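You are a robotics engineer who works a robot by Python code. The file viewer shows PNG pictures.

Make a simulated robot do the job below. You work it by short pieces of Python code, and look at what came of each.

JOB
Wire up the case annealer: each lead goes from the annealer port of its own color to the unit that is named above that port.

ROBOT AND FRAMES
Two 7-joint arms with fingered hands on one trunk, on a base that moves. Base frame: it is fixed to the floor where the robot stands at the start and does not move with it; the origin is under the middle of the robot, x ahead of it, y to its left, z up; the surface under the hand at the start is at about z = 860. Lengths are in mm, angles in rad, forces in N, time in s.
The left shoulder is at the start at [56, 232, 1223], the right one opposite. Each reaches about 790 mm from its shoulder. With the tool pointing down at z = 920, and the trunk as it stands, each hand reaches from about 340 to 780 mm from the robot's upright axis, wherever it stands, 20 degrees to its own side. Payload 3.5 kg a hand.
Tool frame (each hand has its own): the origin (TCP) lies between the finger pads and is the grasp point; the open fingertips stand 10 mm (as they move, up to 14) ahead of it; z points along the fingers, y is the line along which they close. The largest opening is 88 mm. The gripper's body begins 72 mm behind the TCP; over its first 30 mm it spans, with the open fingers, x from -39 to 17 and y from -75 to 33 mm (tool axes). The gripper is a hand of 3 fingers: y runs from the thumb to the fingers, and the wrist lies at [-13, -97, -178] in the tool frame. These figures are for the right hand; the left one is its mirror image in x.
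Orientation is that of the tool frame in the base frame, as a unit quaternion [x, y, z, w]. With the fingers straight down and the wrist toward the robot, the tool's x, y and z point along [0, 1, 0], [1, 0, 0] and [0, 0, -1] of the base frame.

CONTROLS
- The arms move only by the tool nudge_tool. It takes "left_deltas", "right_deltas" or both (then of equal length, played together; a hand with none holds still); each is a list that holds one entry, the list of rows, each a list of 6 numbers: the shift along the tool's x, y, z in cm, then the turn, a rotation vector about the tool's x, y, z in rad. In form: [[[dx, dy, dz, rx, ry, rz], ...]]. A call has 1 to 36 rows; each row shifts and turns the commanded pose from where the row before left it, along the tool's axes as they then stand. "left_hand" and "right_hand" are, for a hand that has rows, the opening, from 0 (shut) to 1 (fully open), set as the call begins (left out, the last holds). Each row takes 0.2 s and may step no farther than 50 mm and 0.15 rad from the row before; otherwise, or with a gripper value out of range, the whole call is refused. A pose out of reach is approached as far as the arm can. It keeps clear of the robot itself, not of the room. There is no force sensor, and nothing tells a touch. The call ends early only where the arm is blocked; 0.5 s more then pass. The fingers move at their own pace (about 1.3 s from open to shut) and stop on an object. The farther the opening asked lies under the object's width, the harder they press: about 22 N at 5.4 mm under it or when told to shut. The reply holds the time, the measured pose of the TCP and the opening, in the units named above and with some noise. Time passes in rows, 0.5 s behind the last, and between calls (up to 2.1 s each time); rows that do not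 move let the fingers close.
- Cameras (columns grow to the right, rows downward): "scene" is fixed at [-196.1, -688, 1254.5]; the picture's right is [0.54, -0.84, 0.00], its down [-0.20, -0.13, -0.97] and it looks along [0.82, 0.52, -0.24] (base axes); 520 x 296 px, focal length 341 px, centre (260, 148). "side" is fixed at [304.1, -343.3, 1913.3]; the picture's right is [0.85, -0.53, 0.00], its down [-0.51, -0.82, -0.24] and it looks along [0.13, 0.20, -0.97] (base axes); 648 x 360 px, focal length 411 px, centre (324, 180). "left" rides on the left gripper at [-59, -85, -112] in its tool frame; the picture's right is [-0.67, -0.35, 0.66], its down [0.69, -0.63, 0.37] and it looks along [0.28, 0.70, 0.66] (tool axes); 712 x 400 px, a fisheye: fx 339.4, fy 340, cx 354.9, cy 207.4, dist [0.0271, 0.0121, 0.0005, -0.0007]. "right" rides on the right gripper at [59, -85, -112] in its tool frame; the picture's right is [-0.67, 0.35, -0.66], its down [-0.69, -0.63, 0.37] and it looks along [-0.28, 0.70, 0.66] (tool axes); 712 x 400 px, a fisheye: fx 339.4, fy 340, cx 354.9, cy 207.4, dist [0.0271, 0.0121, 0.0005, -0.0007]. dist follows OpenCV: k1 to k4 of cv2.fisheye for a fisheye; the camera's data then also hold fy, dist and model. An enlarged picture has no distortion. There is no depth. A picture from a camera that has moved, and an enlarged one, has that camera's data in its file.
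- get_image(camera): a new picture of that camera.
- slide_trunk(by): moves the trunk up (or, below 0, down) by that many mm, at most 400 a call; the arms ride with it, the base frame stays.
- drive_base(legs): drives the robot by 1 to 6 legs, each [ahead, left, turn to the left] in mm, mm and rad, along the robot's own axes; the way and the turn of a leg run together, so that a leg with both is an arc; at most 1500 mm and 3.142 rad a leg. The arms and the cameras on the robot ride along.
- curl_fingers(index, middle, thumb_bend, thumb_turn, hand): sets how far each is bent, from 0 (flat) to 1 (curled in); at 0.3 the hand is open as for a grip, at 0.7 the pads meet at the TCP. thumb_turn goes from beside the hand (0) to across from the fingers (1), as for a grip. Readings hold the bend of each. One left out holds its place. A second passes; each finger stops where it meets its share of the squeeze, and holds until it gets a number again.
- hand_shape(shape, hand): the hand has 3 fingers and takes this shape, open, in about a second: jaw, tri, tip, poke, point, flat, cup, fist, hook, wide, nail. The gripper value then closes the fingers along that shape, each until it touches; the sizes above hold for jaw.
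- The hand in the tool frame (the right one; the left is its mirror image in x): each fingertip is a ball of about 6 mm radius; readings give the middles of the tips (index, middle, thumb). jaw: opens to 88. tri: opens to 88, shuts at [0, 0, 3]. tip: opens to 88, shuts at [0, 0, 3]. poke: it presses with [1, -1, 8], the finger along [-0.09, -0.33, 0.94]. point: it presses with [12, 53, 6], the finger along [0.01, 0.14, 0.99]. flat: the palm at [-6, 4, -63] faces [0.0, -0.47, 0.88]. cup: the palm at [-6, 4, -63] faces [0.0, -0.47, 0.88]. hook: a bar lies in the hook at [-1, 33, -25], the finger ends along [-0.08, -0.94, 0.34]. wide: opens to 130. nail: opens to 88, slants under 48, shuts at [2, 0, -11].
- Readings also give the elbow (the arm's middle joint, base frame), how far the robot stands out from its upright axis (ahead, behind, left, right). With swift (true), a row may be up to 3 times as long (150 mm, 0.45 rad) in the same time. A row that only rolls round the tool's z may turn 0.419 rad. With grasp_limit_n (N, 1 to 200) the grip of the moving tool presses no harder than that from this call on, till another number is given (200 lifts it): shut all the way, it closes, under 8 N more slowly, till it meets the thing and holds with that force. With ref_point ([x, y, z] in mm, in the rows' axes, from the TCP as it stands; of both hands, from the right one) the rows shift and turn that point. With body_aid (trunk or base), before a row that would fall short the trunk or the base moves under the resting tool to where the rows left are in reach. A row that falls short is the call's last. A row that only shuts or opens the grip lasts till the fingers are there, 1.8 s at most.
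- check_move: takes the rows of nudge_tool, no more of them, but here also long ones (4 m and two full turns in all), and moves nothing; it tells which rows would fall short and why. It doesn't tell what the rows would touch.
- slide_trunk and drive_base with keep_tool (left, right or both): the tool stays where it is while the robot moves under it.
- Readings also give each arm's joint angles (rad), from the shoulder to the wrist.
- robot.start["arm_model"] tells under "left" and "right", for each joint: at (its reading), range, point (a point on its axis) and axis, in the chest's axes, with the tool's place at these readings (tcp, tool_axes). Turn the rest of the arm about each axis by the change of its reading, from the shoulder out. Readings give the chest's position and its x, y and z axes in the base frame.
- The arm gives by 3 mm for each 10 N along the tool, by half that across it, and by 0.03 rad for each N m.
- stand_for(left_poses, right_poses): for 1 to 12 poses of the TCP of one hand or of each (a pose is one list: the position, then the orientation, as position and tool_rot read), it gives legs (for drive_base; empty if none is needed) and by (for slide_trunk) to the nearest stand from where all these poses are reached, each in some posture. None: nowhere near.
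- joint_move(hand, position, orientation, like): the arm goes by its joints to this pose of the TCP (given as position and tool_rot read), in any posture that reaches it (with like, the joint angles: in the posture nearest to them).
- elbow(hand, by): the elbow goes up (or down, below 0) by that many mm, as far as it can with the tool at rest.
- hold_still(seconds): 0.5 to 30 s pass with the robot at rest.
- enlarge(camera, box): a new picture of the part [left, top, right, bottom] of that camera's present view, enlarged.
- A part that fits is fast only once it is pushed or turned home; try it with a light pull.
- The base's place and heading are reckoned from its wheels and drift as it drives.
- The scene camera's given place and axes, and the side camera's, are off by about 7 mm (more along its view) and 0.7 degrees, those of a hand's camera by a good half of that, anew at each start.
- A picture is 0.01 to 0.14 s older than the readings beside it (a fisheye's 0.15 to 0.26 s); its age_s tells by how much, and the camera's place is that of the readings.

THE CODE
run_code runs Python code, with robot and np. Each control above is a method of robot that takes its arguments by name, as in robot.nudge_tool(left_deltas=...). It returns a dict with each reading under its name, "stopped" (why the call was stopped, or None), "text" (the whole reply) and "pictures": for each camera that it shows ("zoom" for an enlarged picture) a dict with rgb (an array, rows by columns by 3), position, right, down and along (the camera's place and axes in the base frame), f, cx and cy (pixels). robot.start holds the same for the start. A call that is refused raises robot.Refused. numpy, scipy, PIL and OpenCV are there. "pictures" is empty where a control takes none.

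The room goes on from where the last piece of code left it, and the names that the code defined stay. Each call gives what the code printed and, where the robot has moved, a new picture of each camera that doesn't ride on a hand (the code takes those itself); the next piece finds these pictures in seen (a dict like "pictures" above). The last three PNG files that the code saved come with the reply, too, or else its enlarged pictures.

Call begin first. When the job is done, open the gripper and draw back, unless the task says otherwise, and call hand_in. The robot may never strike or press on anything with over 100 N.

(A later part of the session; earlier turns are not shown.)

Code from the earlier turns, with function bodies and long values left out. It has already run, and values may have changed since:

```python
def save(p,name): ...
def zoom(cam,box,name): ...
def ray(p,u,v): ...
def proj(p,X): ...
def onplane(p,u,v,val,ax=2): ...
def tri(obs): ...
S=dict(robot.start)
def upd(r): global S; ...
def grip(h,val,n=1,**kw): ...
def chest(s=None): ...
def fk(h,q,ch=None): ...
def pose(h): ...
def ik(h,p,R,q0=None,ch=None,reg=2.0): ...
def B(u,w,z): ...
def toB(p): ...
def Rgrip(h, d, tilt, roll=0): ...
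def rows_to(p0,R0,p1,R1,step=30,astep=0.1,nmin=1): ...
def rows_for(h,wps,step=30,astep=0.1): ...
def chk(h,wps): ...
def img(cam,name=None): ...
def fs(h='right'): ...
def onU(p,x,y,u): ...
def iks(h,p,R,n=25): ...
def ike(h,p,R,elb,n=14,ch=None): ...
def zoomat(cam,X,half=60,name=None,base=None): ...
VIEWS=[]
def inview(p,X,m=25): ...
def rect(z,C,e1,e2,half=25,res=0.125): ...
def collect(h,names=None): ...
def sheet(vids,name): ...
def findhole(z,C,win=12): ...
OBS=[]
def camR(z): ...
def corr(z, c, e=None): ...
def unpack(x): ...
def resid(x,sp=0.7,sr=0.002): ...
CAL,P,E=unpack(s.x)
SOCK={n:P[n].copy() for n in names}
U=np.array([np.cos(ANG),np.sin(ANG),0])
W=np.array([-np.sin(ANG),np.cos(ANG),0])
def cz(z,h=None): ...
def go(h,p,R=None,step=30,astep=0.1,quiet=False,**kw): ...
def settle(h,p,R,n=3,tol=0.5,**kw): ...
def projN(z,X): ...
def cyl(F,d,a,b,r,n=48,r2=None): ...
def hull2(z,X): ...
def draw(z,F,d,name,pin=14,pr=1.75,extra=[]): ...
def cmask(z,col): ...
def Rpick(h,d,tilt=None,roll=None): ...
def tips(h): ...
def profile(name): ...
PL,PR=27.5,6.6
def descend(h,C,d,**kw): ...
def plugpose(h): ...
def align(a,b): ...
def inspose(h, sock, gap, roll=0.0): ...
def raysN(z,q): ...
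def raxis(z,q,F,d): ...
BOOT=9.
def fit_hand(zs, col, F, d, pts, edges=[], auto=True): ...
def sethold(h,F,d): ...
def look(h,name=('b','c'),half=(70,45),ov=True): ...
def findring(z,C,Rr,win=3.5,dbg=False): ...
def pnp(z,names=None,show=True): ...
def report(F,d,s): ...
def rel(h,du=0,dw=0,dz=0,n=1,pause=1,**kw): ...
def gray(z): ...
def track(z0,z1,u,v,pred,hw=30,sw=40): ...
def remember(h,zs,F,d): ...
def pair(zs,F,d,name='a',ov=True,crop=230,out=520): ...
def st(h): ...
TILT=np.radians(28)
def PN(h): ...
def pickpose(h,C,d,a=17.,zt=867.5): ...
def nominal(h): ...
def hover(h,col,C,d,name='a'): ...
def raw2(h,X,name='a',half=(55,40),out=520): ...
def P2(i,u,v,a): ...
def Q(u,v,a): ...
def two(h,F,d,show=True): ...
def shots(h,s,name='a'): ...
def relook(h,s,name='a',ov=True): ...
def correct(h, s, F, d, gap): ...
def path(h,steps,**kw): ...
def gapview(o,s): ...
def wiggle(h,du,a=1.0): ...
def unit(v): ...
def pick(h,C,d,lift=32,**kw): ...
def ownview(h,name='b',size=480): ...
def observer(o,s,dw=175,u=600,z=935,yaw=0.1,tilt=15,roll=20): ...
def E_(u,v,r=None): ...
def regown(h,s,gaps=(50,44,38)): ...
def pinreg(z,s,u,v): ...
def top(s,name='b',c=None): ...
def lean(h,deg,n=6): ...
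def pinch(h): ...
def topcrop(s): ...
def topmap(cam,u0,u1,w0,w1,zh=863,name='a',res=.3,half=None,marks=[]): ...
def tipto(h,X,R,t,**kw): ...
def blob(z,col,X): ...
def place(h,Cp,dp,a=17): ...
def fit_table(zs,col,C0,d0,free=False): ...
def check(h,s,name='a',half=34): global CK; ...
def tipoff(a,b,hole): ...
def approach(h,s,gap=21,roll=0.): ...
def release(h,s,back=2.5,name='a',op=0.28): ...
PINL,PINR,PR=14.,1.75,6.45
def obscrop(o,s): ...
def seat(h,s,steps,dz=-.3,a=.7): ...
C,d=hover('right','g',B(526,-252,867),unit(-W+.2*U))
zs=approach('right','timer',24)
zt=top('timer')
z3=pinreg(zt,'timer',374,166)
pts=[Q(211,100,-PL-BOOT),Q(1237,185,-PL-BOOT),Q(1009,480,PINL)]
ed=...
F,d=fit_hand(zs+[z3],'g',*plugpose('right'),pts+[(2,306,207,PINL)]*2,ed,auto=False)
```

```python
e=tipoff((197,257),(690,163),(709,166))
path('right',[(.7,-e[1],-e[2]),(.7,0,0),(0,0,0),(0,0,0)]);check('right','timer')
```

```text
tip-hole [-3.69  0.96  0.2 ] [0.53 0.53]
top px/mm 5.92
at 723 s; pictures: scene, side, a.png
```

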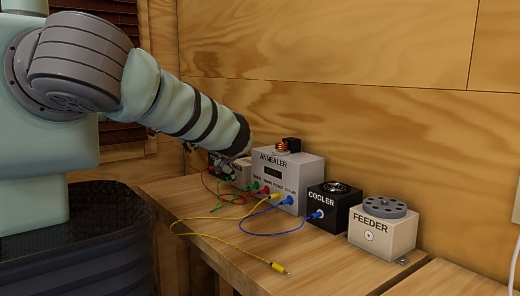

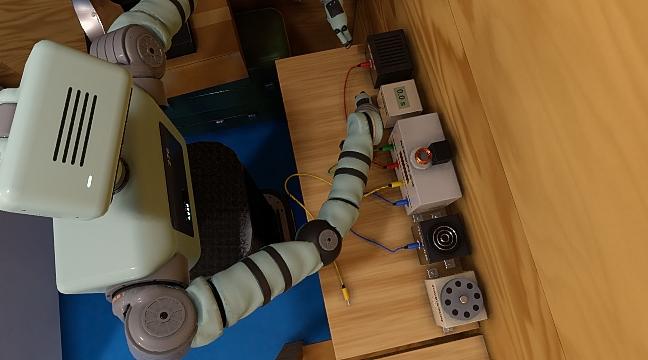

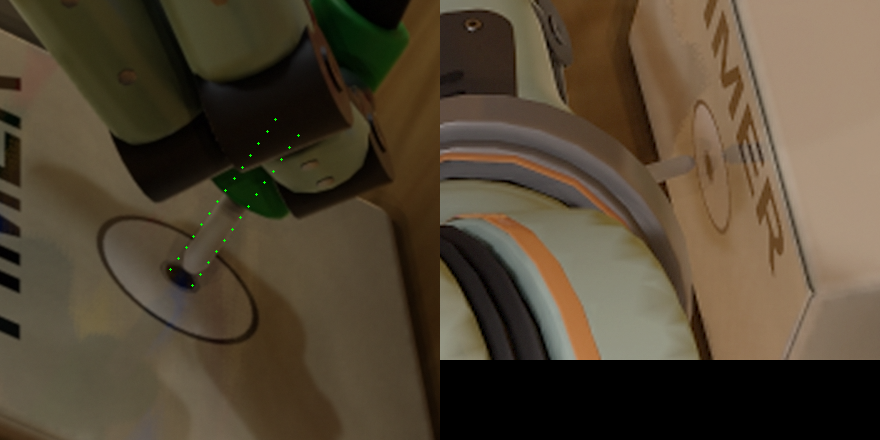

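```python
e=tipoff((187,269),(696,162),(709,166))
path('right',[(0.5,-e[1]*.6,-e[2]*.6),(0,0,0)]+[(1.5,0,0)]*5+[(0,0,0)]);print(pinch('right'));check('right','timer');fs()
```

```text
tip-hole [-2.13  1.12  0.39] [0.01 0.01]
[623.95 184.89 900.39]
top px/mm 5.92
nail [[2.8, 8.2, -10.5], [-6.3, -1.9, -49.3], [2.9, -11.5, -12.2]] [0.74, 1.0, 0.5, 1.0] 6.6
at 726 s; pictures: scene, side, a.png
```

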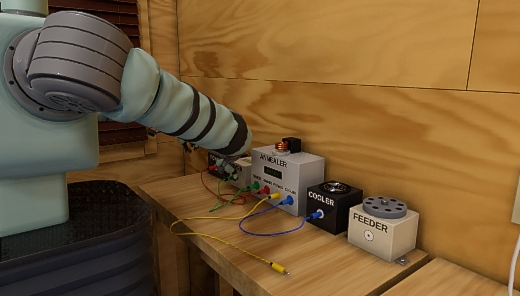

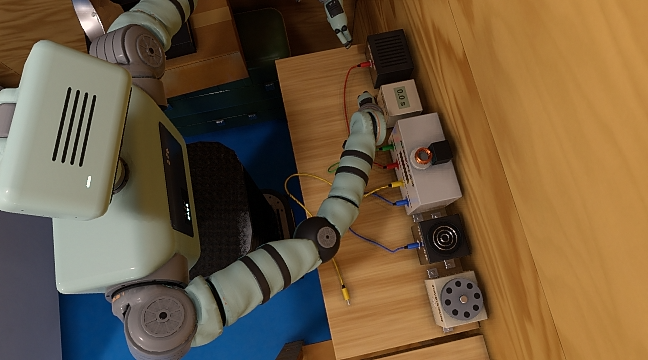

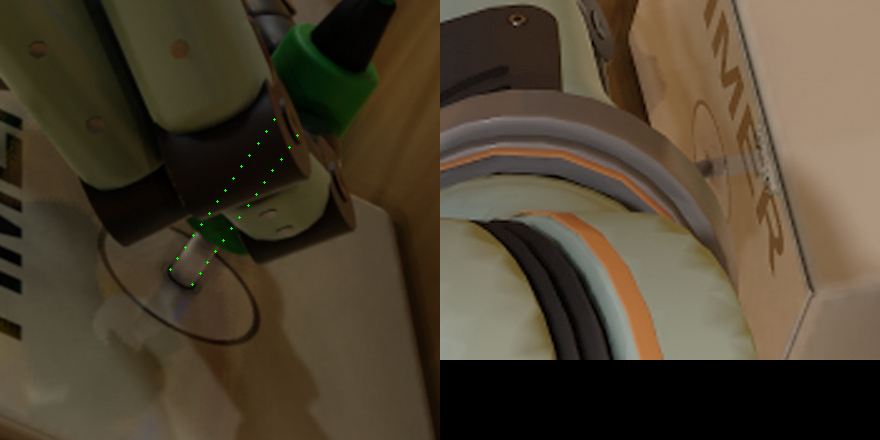

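```python
lean('right',8,6);print(pinch('right'),S['right_joint angles'])
seat('right','timer',[3.5,3,2.5,2],dz=-.15,a=.8)
```

```text
[624.69 185.42 899.66] [1.211, 0.019, -1.299, 0.913, 1.096, -0.56, -0.473]
3.5 [625.64 184.92 899.98]
3 [627.9  185.39 901.76]
2.5 [628.24 185.56 900.34]
2 [632.2  185.81 900.54]
nail [[2.5, 7.6, -10.9], [-7.1, -1.6, -50.1], [2.1, -12.1, -11.5]] [0.75, 1.0, 0.5, 1.0] 6.7
at 741 s; pictures: scene, side, b.png
```

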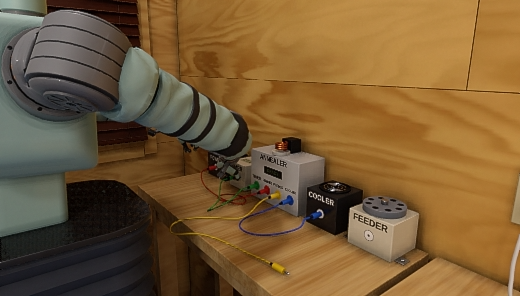

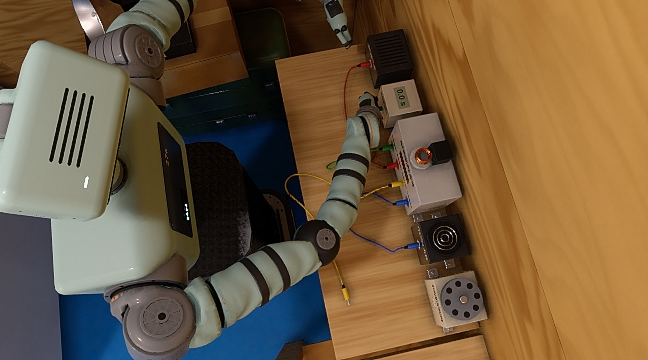

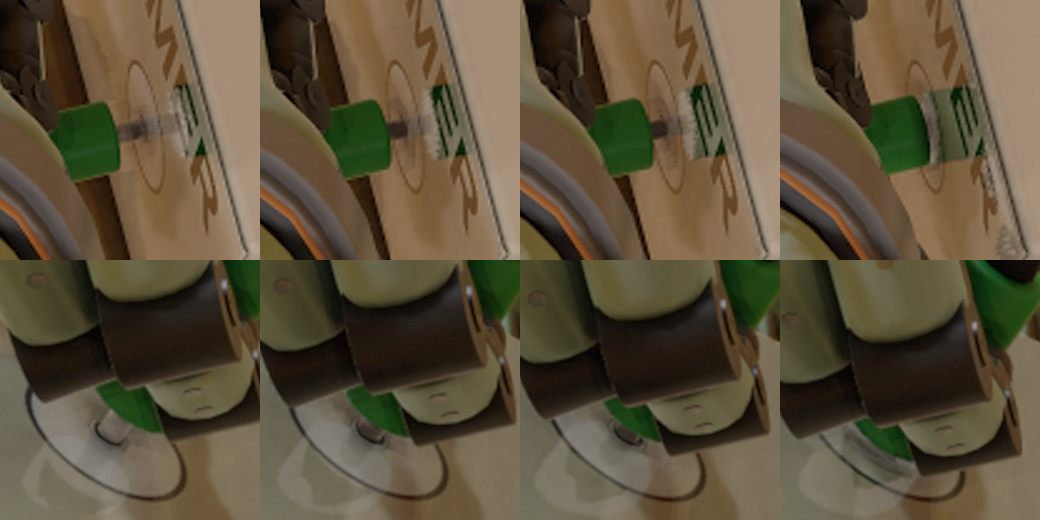

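```python
seat('right','timer',[1.5,1.3],dz=-.1,a=.8)
```

```text
1.5 [633.52 184.8  899.84]
1.3 [633.65 184.74 899.94]
nail [[3.0, 6.4, -11.1], [-7.1, -1.6, -50.1], [2.1, -12.1, -11.5]] [0.75, 1.0, 0.5, 1.0] 6.3
at 747 s; pictures: scene, side, b.png
```

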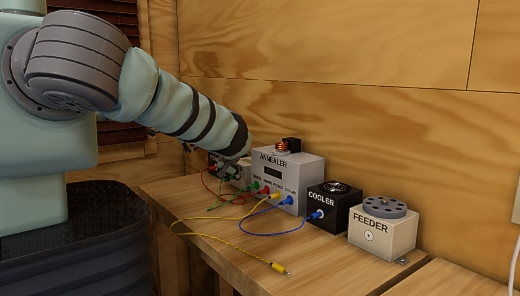

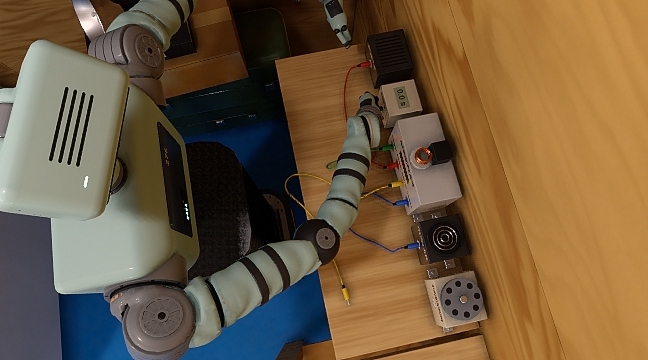

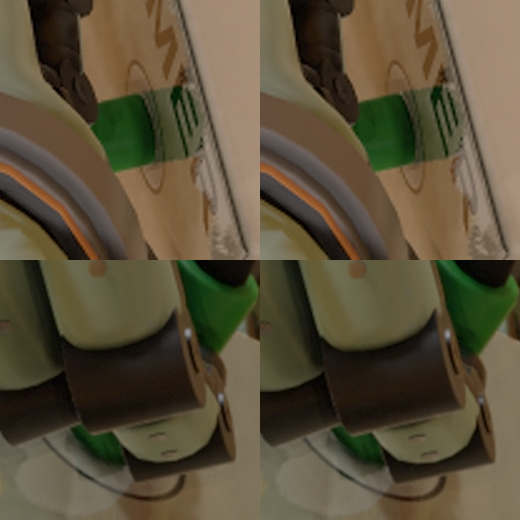

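```python
release('right','timer',back=4,op=0.25)
go('right',B(540,60,1000),Rgrip('right',U-0.2*W,np.radians(22)),right_hand=0.28)
go('right',B(520,-170,990),Rgrip('right',U-1.2*W,np.radians(22)))
PR=6.45
C,d=hover('right','y',B(447,-265,867),unit(-W+.1*U),name='c')
Xs=[onU(corr(z_,CAL[VIEWS[vi]['h']],E[vi]),*uv,647.3) for vi,n,z_,uv in OBS if n=='feeder'];print([toB(x) for x in Xs])
```

```text
[631.8  185.27 899.77]
right at [ 537.35   62.45 1002.6 ] err [-2.65  2.45  2.6 ] rot [ 0.05 -0.14  0.11] w 23.5 elb [ 417. -307. 1152.] q [ 1.16  0.51 -1.14  1.88  1.15 -1.28  0.45]
right at [ 524.93 -169.8   985.7 ] err [ 4.93  0.2  -4.3 ] rot [ 0.33 -0.08 -0.11] w 23.5 elb [ 321. -464. 1158.] q [ 0.84  1.05 -1.01  2.29  0.98 -1.53  1.05]
right at [ 451.99 -259.14  905.4 ] err [-4.46 -3.21  2.11] rot [-0.27  0.25  0.06] w 23.5 elb [ 261. -472. 1091.] q [ 0.53  1.01 -1.07  2.35  0.81 -2.13  1.74]
plug y [ 446.87 -262.07  867.2 ] dir [ 0.12 -0.99  0.  ] L,r 27.4 6.12 rms 0.29
[array([ 647.3 , -325.56,  900.38]), array([ 647.3 , -325.01,  899.84])]
at 760 s; pictures: scene, side, a.png, c.png
```

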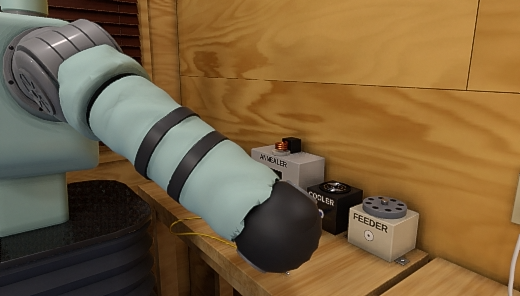

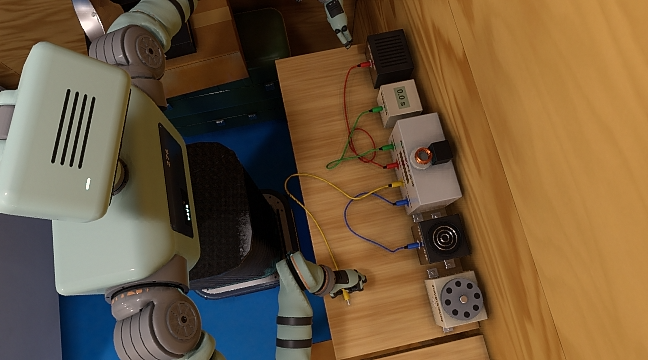

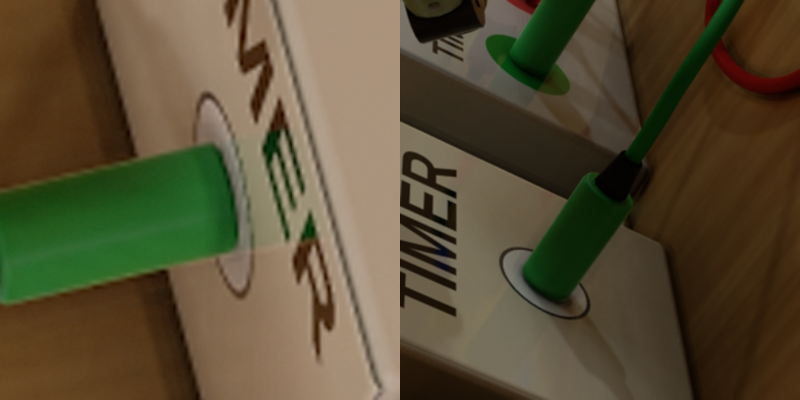

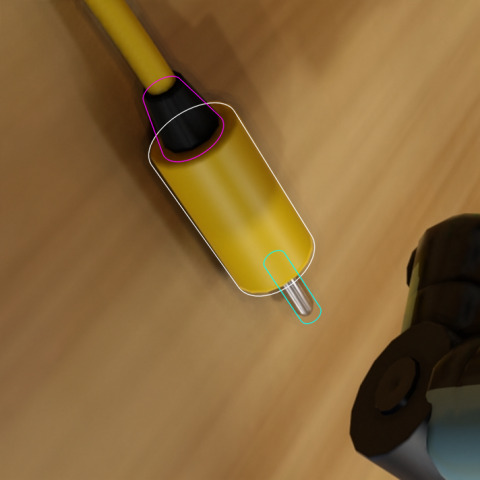

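```python
SOCK['feeder']=B(647.3,-325.3,900.05)
pick('right',C,d,zt=867.0,a=19);grip('right',0.0,n=3,grasp_limit_n=20)
go('right',B(510,-320,930),Rgrip('right',-W+.7*U,TILT),step=15)
go('right',B(570,-326,915),Rgrip('right',U-0.1*W,TILT),step=12)
go('left',B(550,200,1010),Rgrip('left',U+0.2*W,np.radians(15),np.radians(-15)))
go('left',B(550,-130,990),Rgrip('left',U+0.2*W,np.radians(15),np.radians(-15)))
observer('left','feeder',dw=185,z=955,u=590)
zs=approach('right','feeder',24);zt=top('feeder')
```

```text
at pick, err [-0.45 -0.66  0.21] tips z [867.12 868.31] elb [ 249.98 -467.82 1081.8 ]
nail [[2.8, 9.1, -10.2], [-7.2, -3.1, -48.1], [2.0, -11.3, -12.7]] [0.74, 0.99, 0.5, 1.0] 8.7
nail [[3.4, 9.8, -10.1], [-7.3, -3.2, -46.4], [3.0, -13.0, -12.0]] [0.74, 0.98, 0.5, 1.0] 8.3
right at [ 511.47 -320.81  928.3 ] err [ 1.47 -0.81 -1.7 ] rot [ 0.05 -0.25  0.15] w 8.2 elb [ 232. -523. 1217.] q [ 0.66  1.45 -1.16  2.25  0.53 -1.01  1.02]
right at [ 567.19 -327.14  916.7 ] err [-2.81 -1.14  1.7 ] rot [ 0.22  0.12 -0.08] w 6.3 elb [ 326. -471. 1315.] q [ 1.62  1.3  -2.39  1.72  0.63  0.38 -0.06]
left at [ 548.51  202.52 1010.3 ] err [-1.49  2.52  0.3 ] rot [-0.15 -0.02  0.03] w 24.9 elb [ 256.  504. 1161.] q [ 0.56  1.21 -0.61  1.96  1.96 -0.85 -0.69]
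left at [ 551.2  -132.04  989.3 ] err [ 1.2  -2.04 -0.7 ] rot [-0.14  0.07 -0.21] w 24.9 elb [ 392.  271. 1090.] q [ 0.98  0.33 -0.99  1.67  1.04 -1.01  0.21]
left at [ 595.19 -139.44  953.5 ] err [ 5.19  0.86 -1.5 ] rot [0.2  0.07 0.02] w 24.9 elb [ 395.  255. 1089.] q [ 1.01  0.29 -1.01  1.38  1.3  -0.71 -0.29]
right at [ 613.45 -323.82  890.3 ] err [-0.02  1.18 -0.54] rot [-0.11  0.25 -0.19] w 6.1 elb [ 359. -446. 1280.] q [ 1.52  1.15 -2.3   1.44  0.34  0.56  0.12]
nail [[2.7, 8.5, -10.1], [-6.9, -2.1, -49.2], [1.8, -12.2, -11.9]] [0.74, 1.0, 0.5, 1.0] 6.1
pnp: no hole
pnp ['feeder'] [ 0.44 -0.02  0.68] [-0.09 -0.03  0.04]
0 boot end [248.64 115.26] tip [382.8  455.52]
1 boot end [1193.35  187.58] tip [979.92 500.86]
at 784 s; pictures: scene, side, a.png, b.png
```

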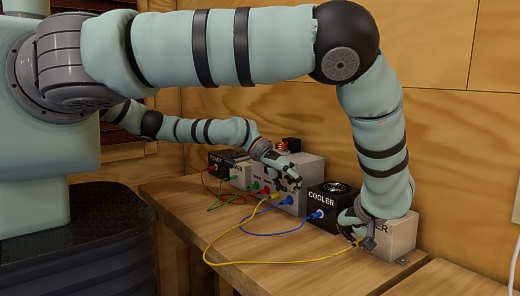

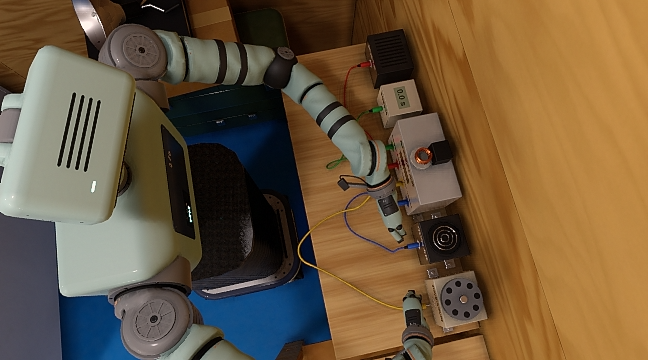

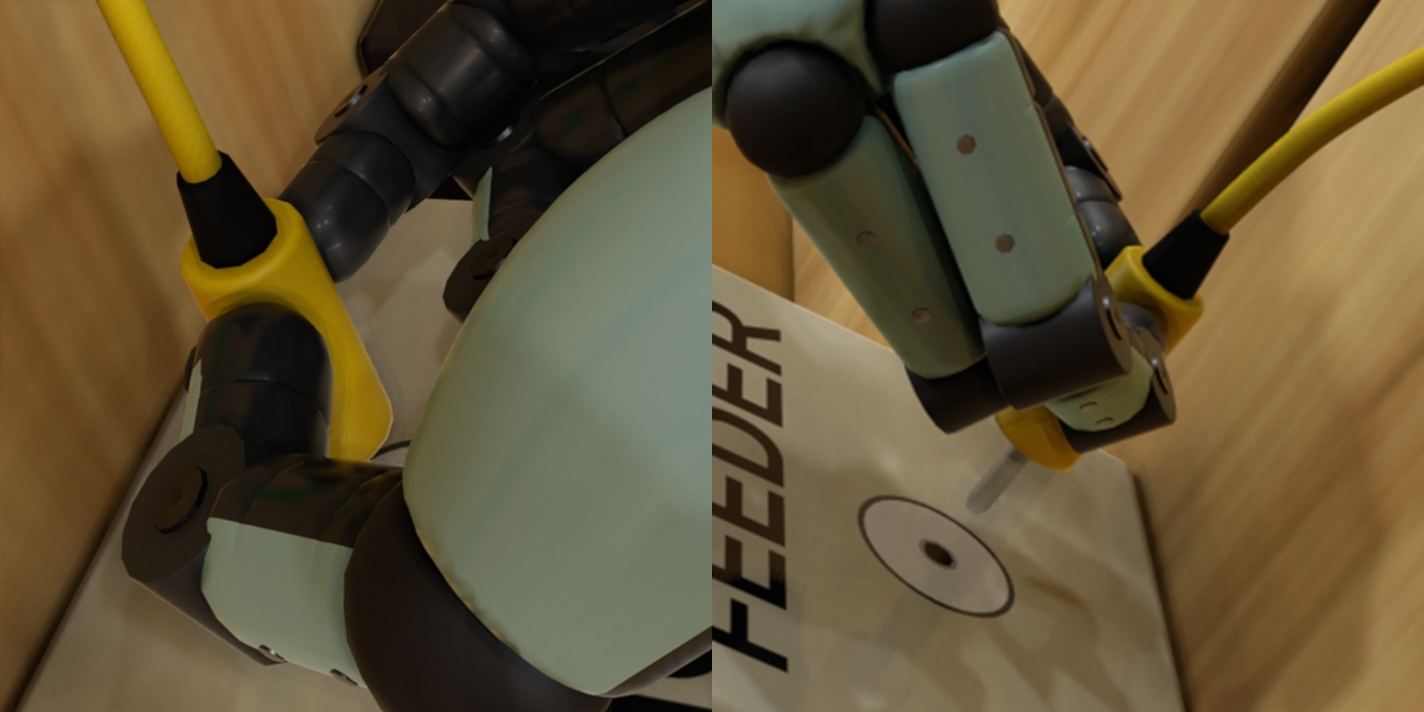

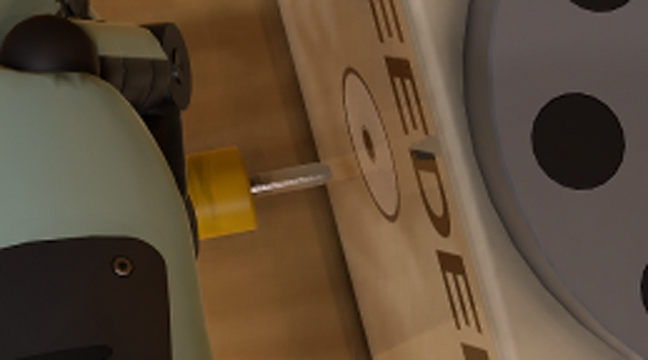

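```python
z3=pinreg(zt,'feeder',368,143)
pts=[Q(199,167,-PL-BOOT),Q(1215,221,-PL-BOOT),Q(973,509,PINL)];ed=[E_(188,288),E_(207,318),E_(318,245),E_(384,393),E_(1190,326),E_(1108,272),E_(1005,455,1.75),E_(1024,472,1.75),(2,237,146,PR),(2,254,228,PR)]
F,d=fit_hand(zs+[z3],'y',*plugpose('right'),pts+[(2,331,172,PINL)]*2,ed,auto=False);report(F,d,'feeder');sethold('right',F,d)
correct('right','feeder',F,d,18.5);print(S['right_joint angles']);st('right');check('right','feeder');
```

```text
fit F [ 626.7  -327.8   897.31] d [ 1.   -0.04  0.07] res [ 0.57 -1.85 -1.89  1.36  0.2   0.53 -0.75 -0.57 -0.75 -0.57  0.39 -1.03  1.68  1.52 -1.38 -1.86 -1.61  0.86 -1.6  -0.55] []
tip - hole (u,w,z) [-6.64 -3.01 -1.75] yaw,pitch deg [-2.1   4.07] gap 20.6
hold (array([-15.11,  -3.8 ,   0.55]), array([-0.92, -0.03,  0.4 ])) pitch 23.5 yaw -1.9
[1.539, 1.107, -2.327, 1.372, 0.209, 0.661, 0.241]
tcp [ 615.36 -323.23  893.6 ] plug by readings [array([ 629.5 , -326.6 ,  899.22]), array([ 1.  , -0.  ,  0.01])] w 6.1
top px/mm 5.92
at 785 s; pictures: scene, side, a.png
```

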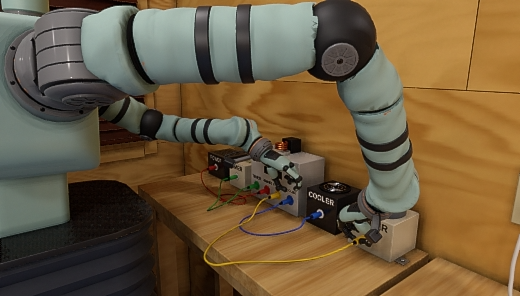

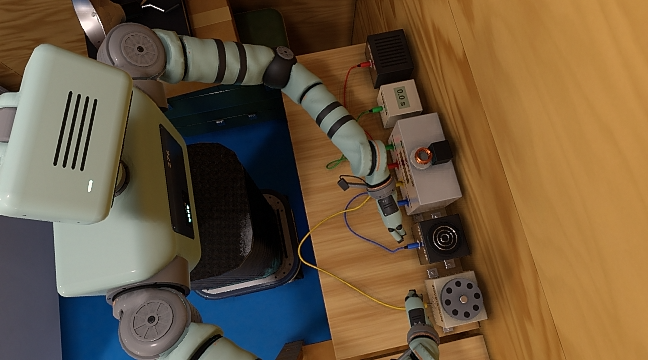

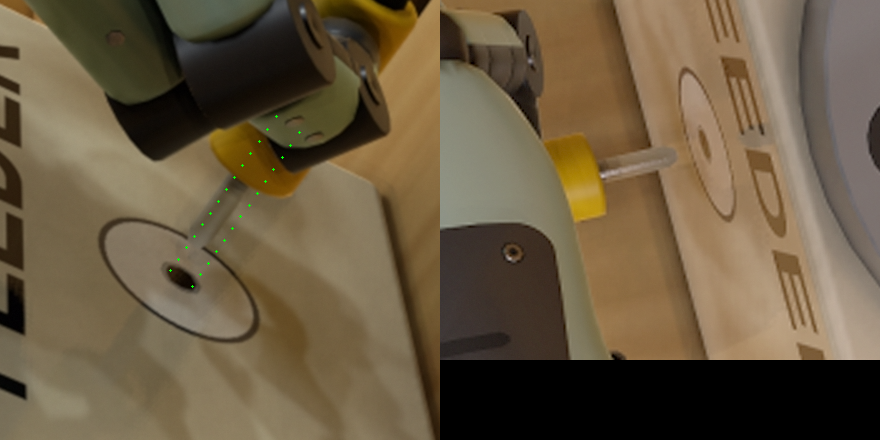

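```python
e=tipoff((190,246),(677,155),(705,143))
path('right',[(1.3,-e[1],-e[2]),(1.3,0,0),(0,0,0),(0,0,0)]);check('right','feeder')
```

```text
tip-hole [-4.82 -0.49  1.36] [0.28 0.28]
top px/mm 5.92
at 787 s; pictures: scene, side, a.png
```

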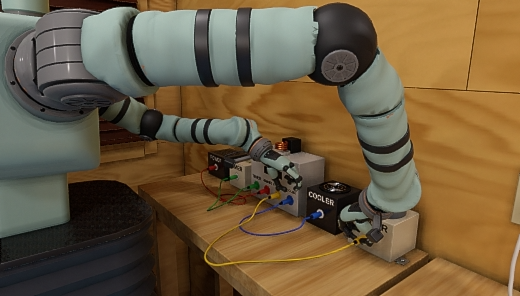

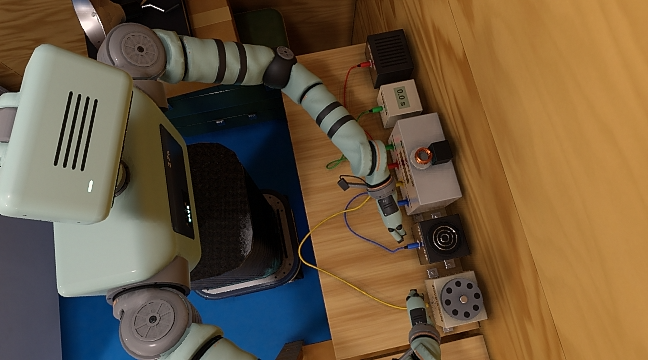

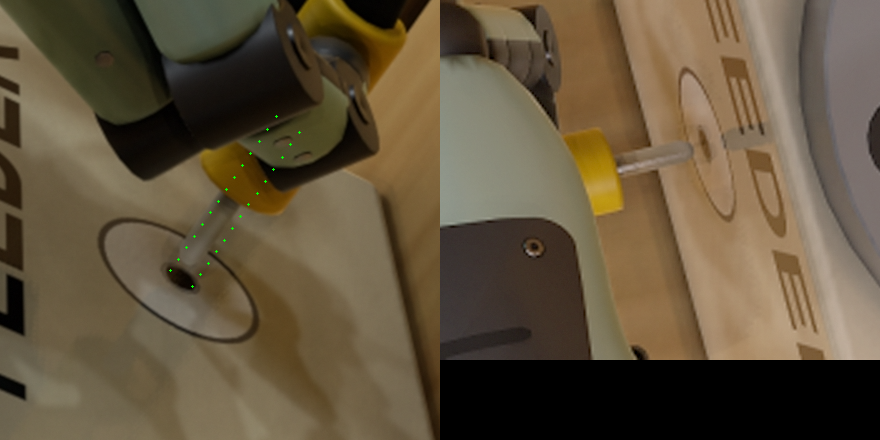

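```python
e=tipoff((181,263),(693,149),(705,143))
path('right',[(0.3,-e[1]*.8,-e[2]*.8),(0,0,0)]+[(1.5,0,0)]*5+[(0,0,0)]);print(pinch('right'));check('right','feeder');fs()
```

```text
tip-hole [-2.13 -0.19  1.11] [0.2 0.2]
[ 618.03 -324.03  902.2 ]
top px/mm 5.92
nail [[5.0, 7.8, -10.9], [-6.8, -1.7, -50.3], [1.8, -12.2, -11.9]] [0.75, 1.0, 0.5, 1.0] 6.5
at 790 s; pictures: scene, side, a.png
```

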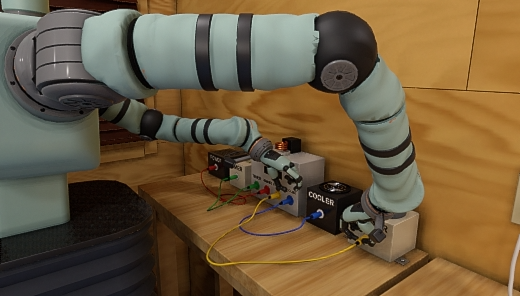

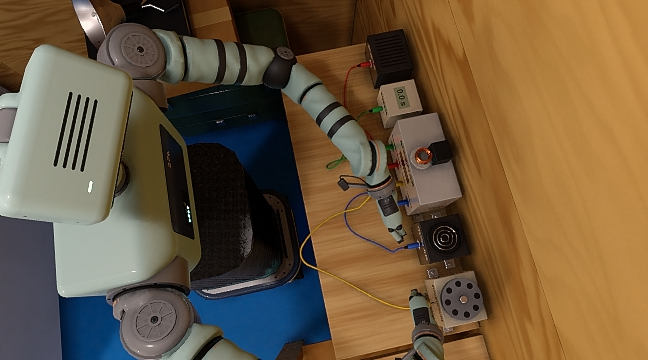

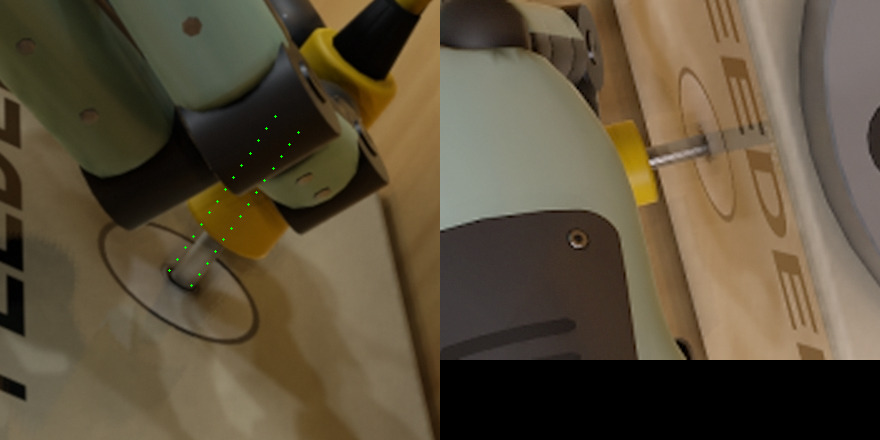

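```python
path('right',[(1,0,.5),(1,0,.5),(0,0,0)])
seat('right','feeder',[3,2.5,2.5,2],dz=-.15,a=.7)
```

```text
3 [ 621.84 -324.54  903.2 ]
2.5 [ 623.68 -322.86  902.91]
2.5 [ 624.26 -323.28  903.51]
2 [ 626.18 -324.15  902.71]
nail [[2.3, 7.5, -10.7], [-6.8, -1.7, -50.3], [4.0, -11.1, -12.2]] [0.75, 1.0, 0.5, 1.0] 6.6
at 805 s; pictures: scene, side, b.png
```

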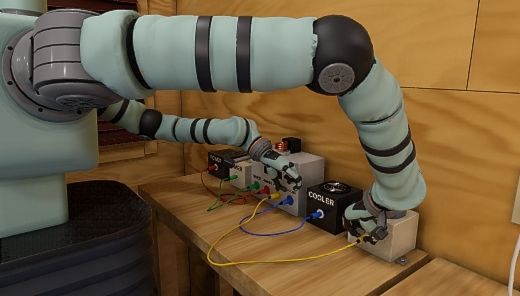

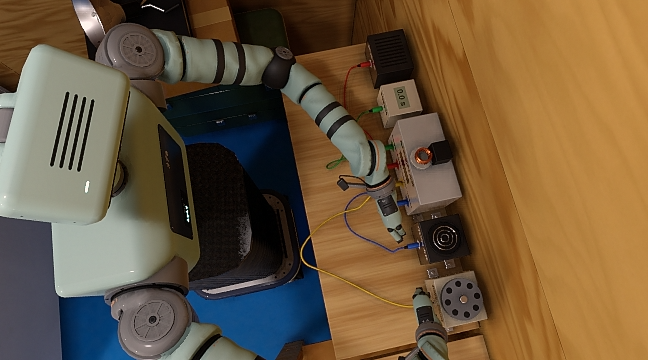

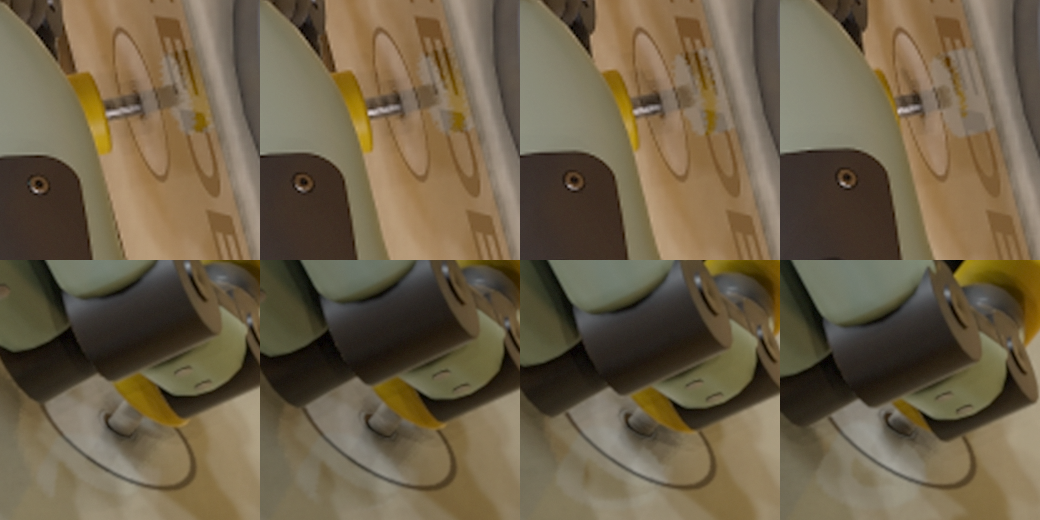

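```python
seat('right','feeder',[1.5,1.5,1.5],dz=-.25,a=.9)
```

```text
1.5 [ 626.58 -324.42  902.7 ]
1.5 [ 629.72 -324.56  903.4 ]
1.5 [ 630.15 -324.51  903.51]
nail [[2.3, 7.5, -10.7], [-6.8, -1.7, -50.3], [2.8, -11.0, -12.3]] [0.74, 1.0, 0.5, 1.0] 6.3
at 815 s; pictures: scene, side, b.png
```

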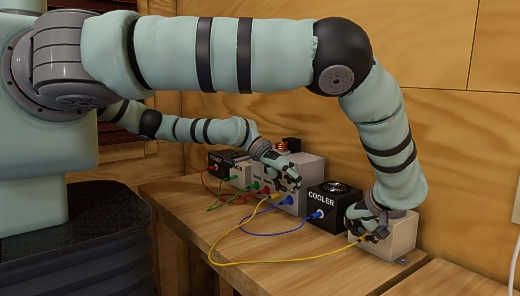

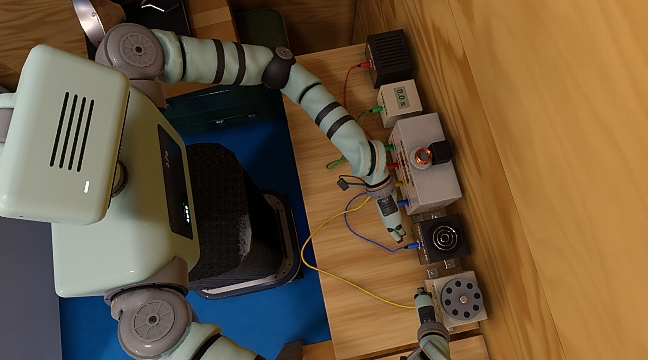

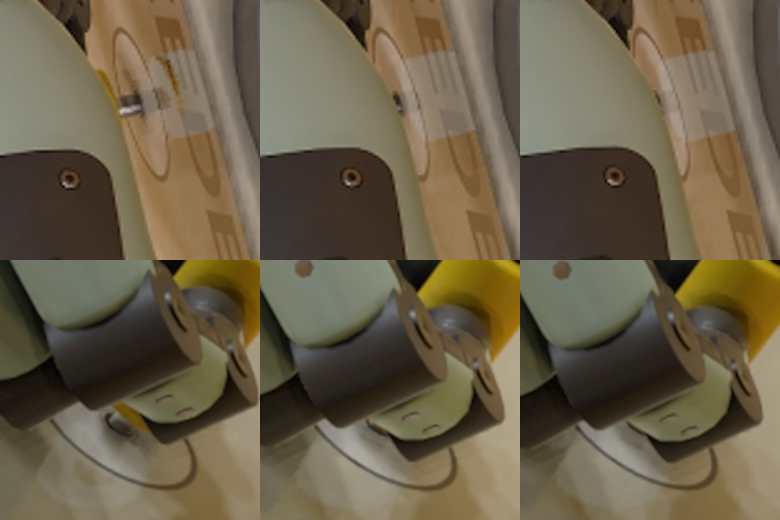

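```python
rel('right',-4,0,0,n=3);print(pinch('right'));check('right','feeder');ownview('right');fs()
```

```text
[ 629.68 -324.47  903.3 ]
top px/mm 5.92
nail [[2.3, 8.1, -9.8], [-6.8, -1.7, -50.3], [2.3, -11.4, -11.9]] [0.74, 1.0, 0.5, 1.0] 5.7
at 816 s; pictures: scene, side, a.png, b.png
```

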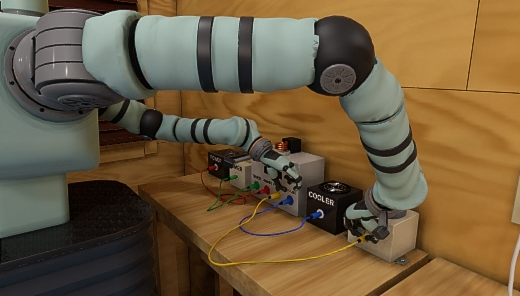

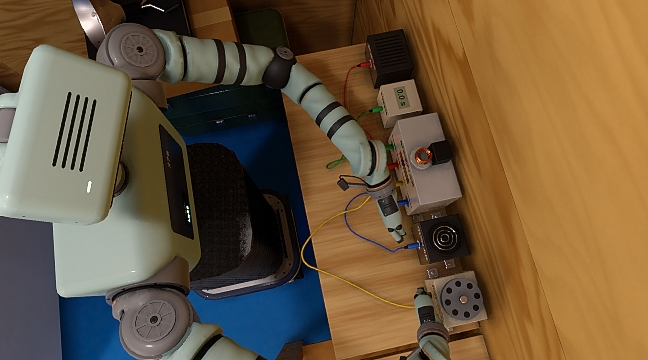

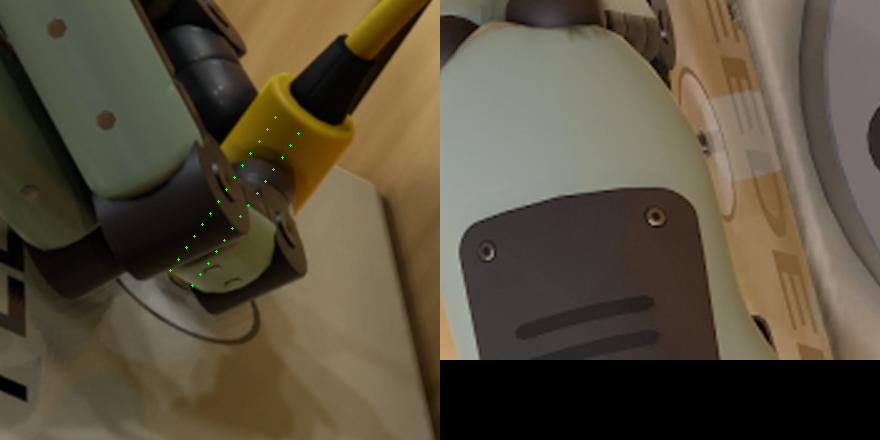

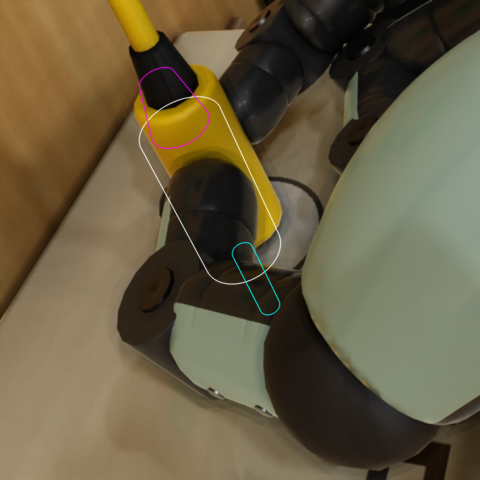

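```python
grip('right',0.22,n=3,grasp_limit_n=200);print(pinch('right'))
rel('right',-5,0,-3.5,n=3);print(pinch('right'));check('right','feeder','a')
grip('right',0.0,n=4,grasp_limit_n=200);fs();print(pinch('right'))
rel('right',0,0,1.2);check('right','feeder','c');ownview('right');
```

```text
[ 630.81 -323.43  902.11]
[ 624.89 -323.88  897.7 ]
top px/mm 5.92
nail [[6.9, 5.2, -9.4], [-7.8, -2.7, -47.4], [1.4, -11.4, -12.4]] [0.75, 0.99, 0.5, 1.0] 3.9
[ 624.73 -324.26  896.81]
top px/mm 5.92
at 822 s; pictures: scene, side, a.png, c.png, b.png
```

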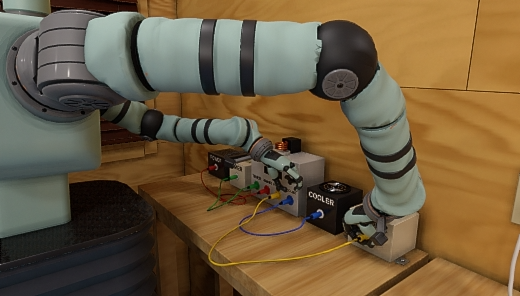

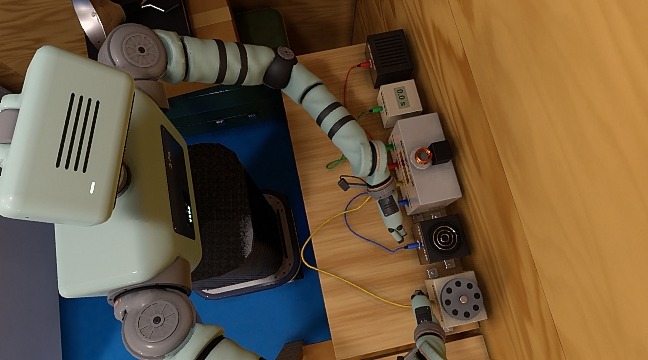

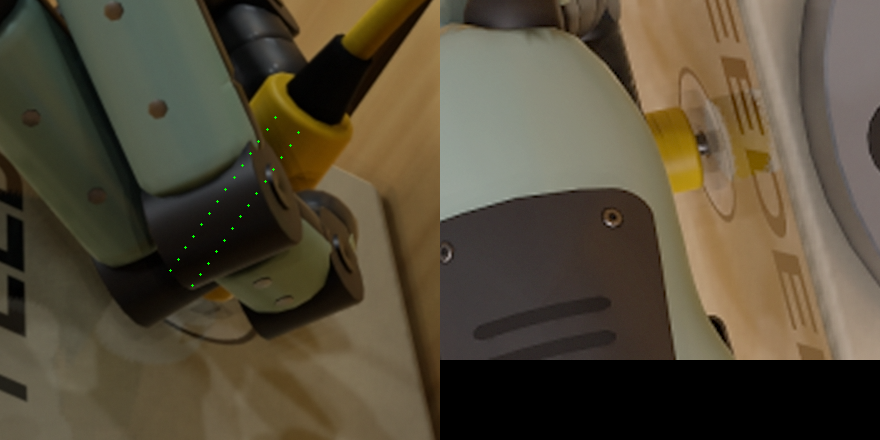

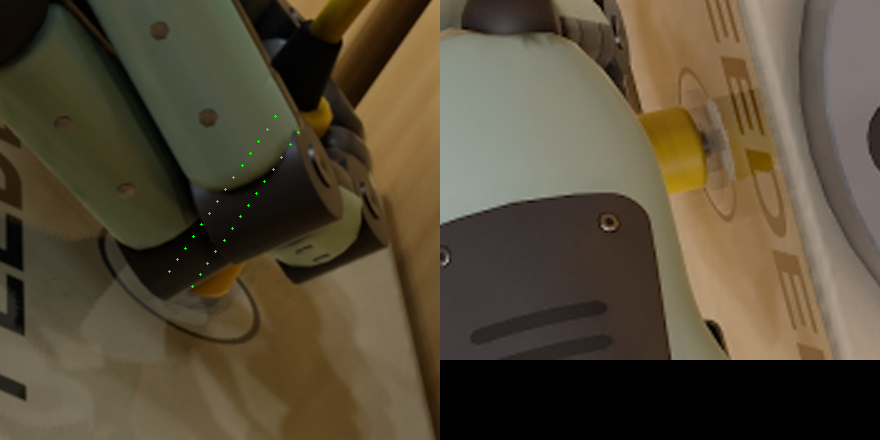

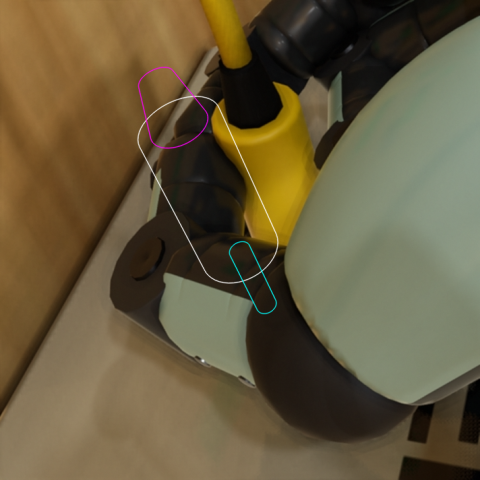

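```python
grip('right',0.22,n=3);print(pinch('right'))
for i in range(3):
    e=np.array([624.5,-324.0,900.6])-pinch('right')
    if np.abs(e).max()<.7: break
    rel('right',*(e*.85),n=2,pause=2);print(pinch('right'))
check('right','feeder','a')
grip('right',0.0,n=1,grasp_limit_n=8);grip('right',0.0,n=3);grip('right',0.0,n=3,grasp_limit_n=200);fs();print(pinch('right'))
check('right','feeder','c');ownview('right');
```

```text
[ 624.65 -322.05  899.2 ]
[ 625.12 -324.75  900.71]
[ 624.3  -324.31  900.9 ]
top px/mm 5.92
nail [[3.2, 7.3, -11.3], [-6.8, -1.8, -49.1], [2.3, -11.7, -12.7]] [0.75, 1.0, 0.5, 1.0] 6.5
[ 624.61 -324.54  900.61]
top px/mm 5.92
at 830 s; pictures: scene, side, a.png, c.png, b.png
```

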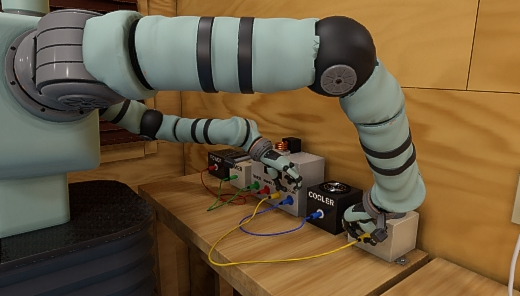

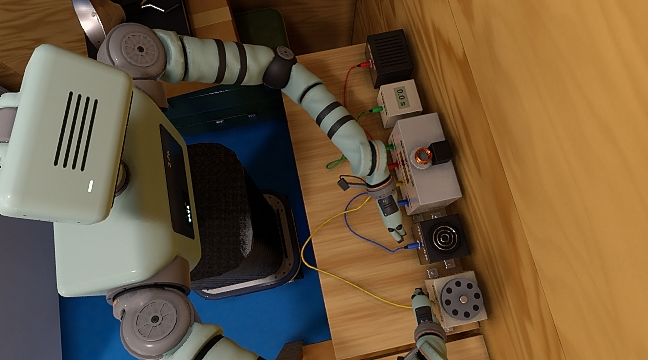

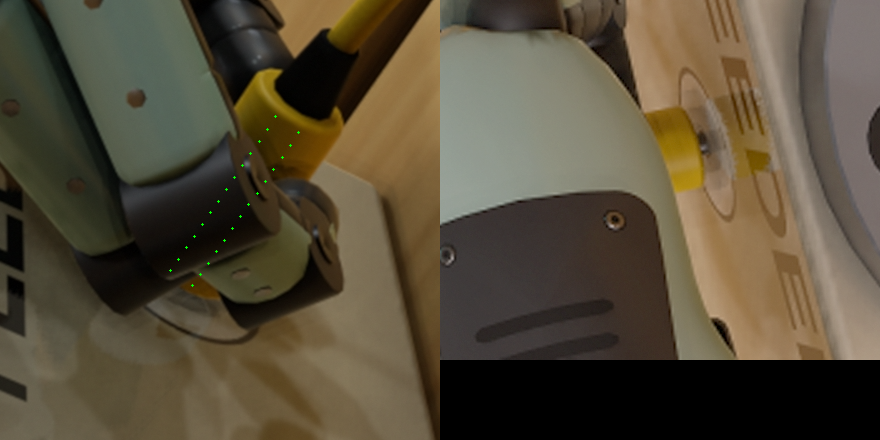

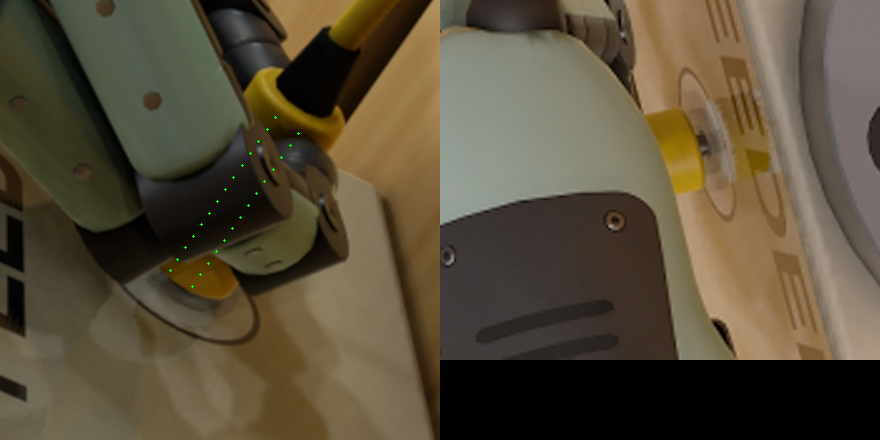

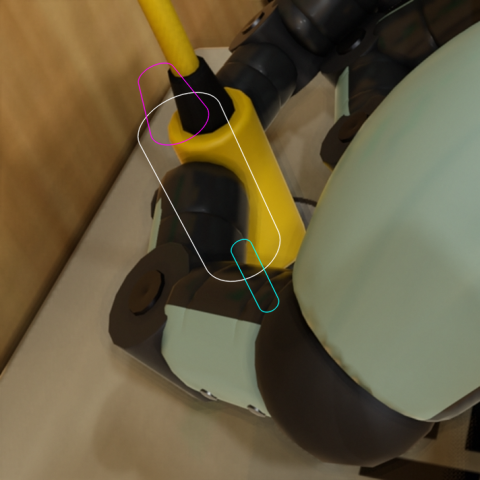

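```python
seat('right','feeder',[2.5,1.5,1.5,1.5],dz=-.25,a=.8)
```

```text
2.5 [ 624.95 -324.29  901.01]
1.5 [ 625.77 -323.66  900.1 ]
1.5 [ 627.65 -323.51  900.01]
1.5 [ 629.01 -322.91  898.8 ]
nail [[3.2, 7.3, -11.3], [-7.0, -0.7, -49.7], [1.4, -12.2, -11.6]] [0.75, 1.0, 0.5, 1.0] 6.4
at 843 s; pictures: scene, side, b.png
```

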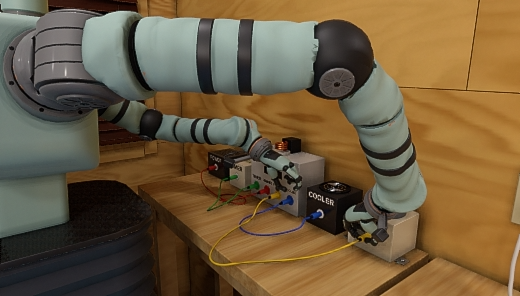

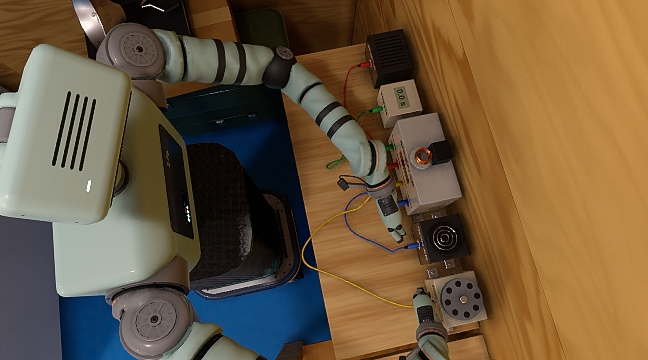

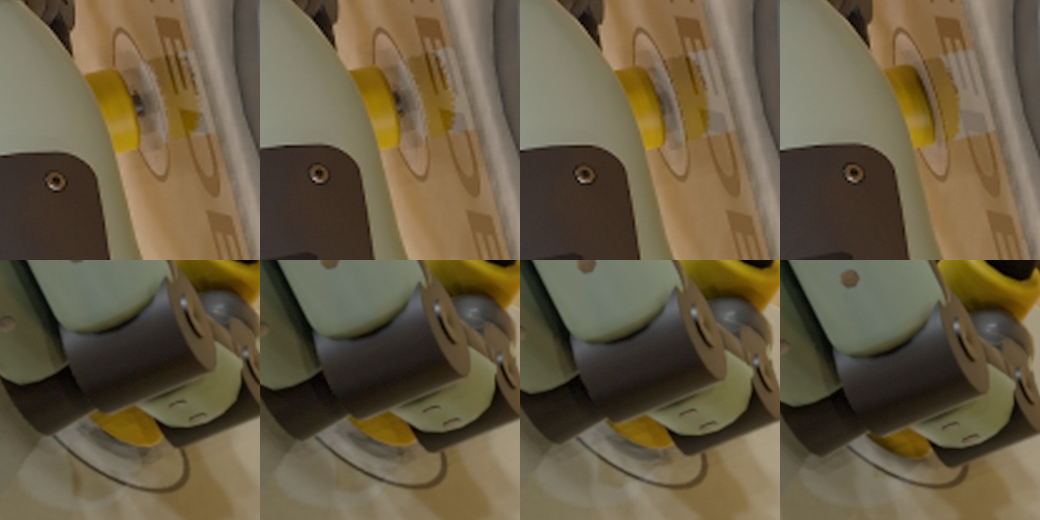

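```python
seat('right','feeder',[1.3,1.0],dz=0.1,a=.7)
release('right','feeder',back=4,op=0.25)
```

```text
1.3 [ 629.49 -323.59  898.21]
1.0 [ 630.1  -324.11  898.31]
nail [[3.4, 6.7, -11.7], [-7.0, -1.9, -50.4], [1.4, -12.2, -11.6]] [0.75, 1.0, 0.5, 1.0] 6.7
[ 627.12 -323.81  899.81]
at 857 s; pictures: scene, side, b.png, a.png
```

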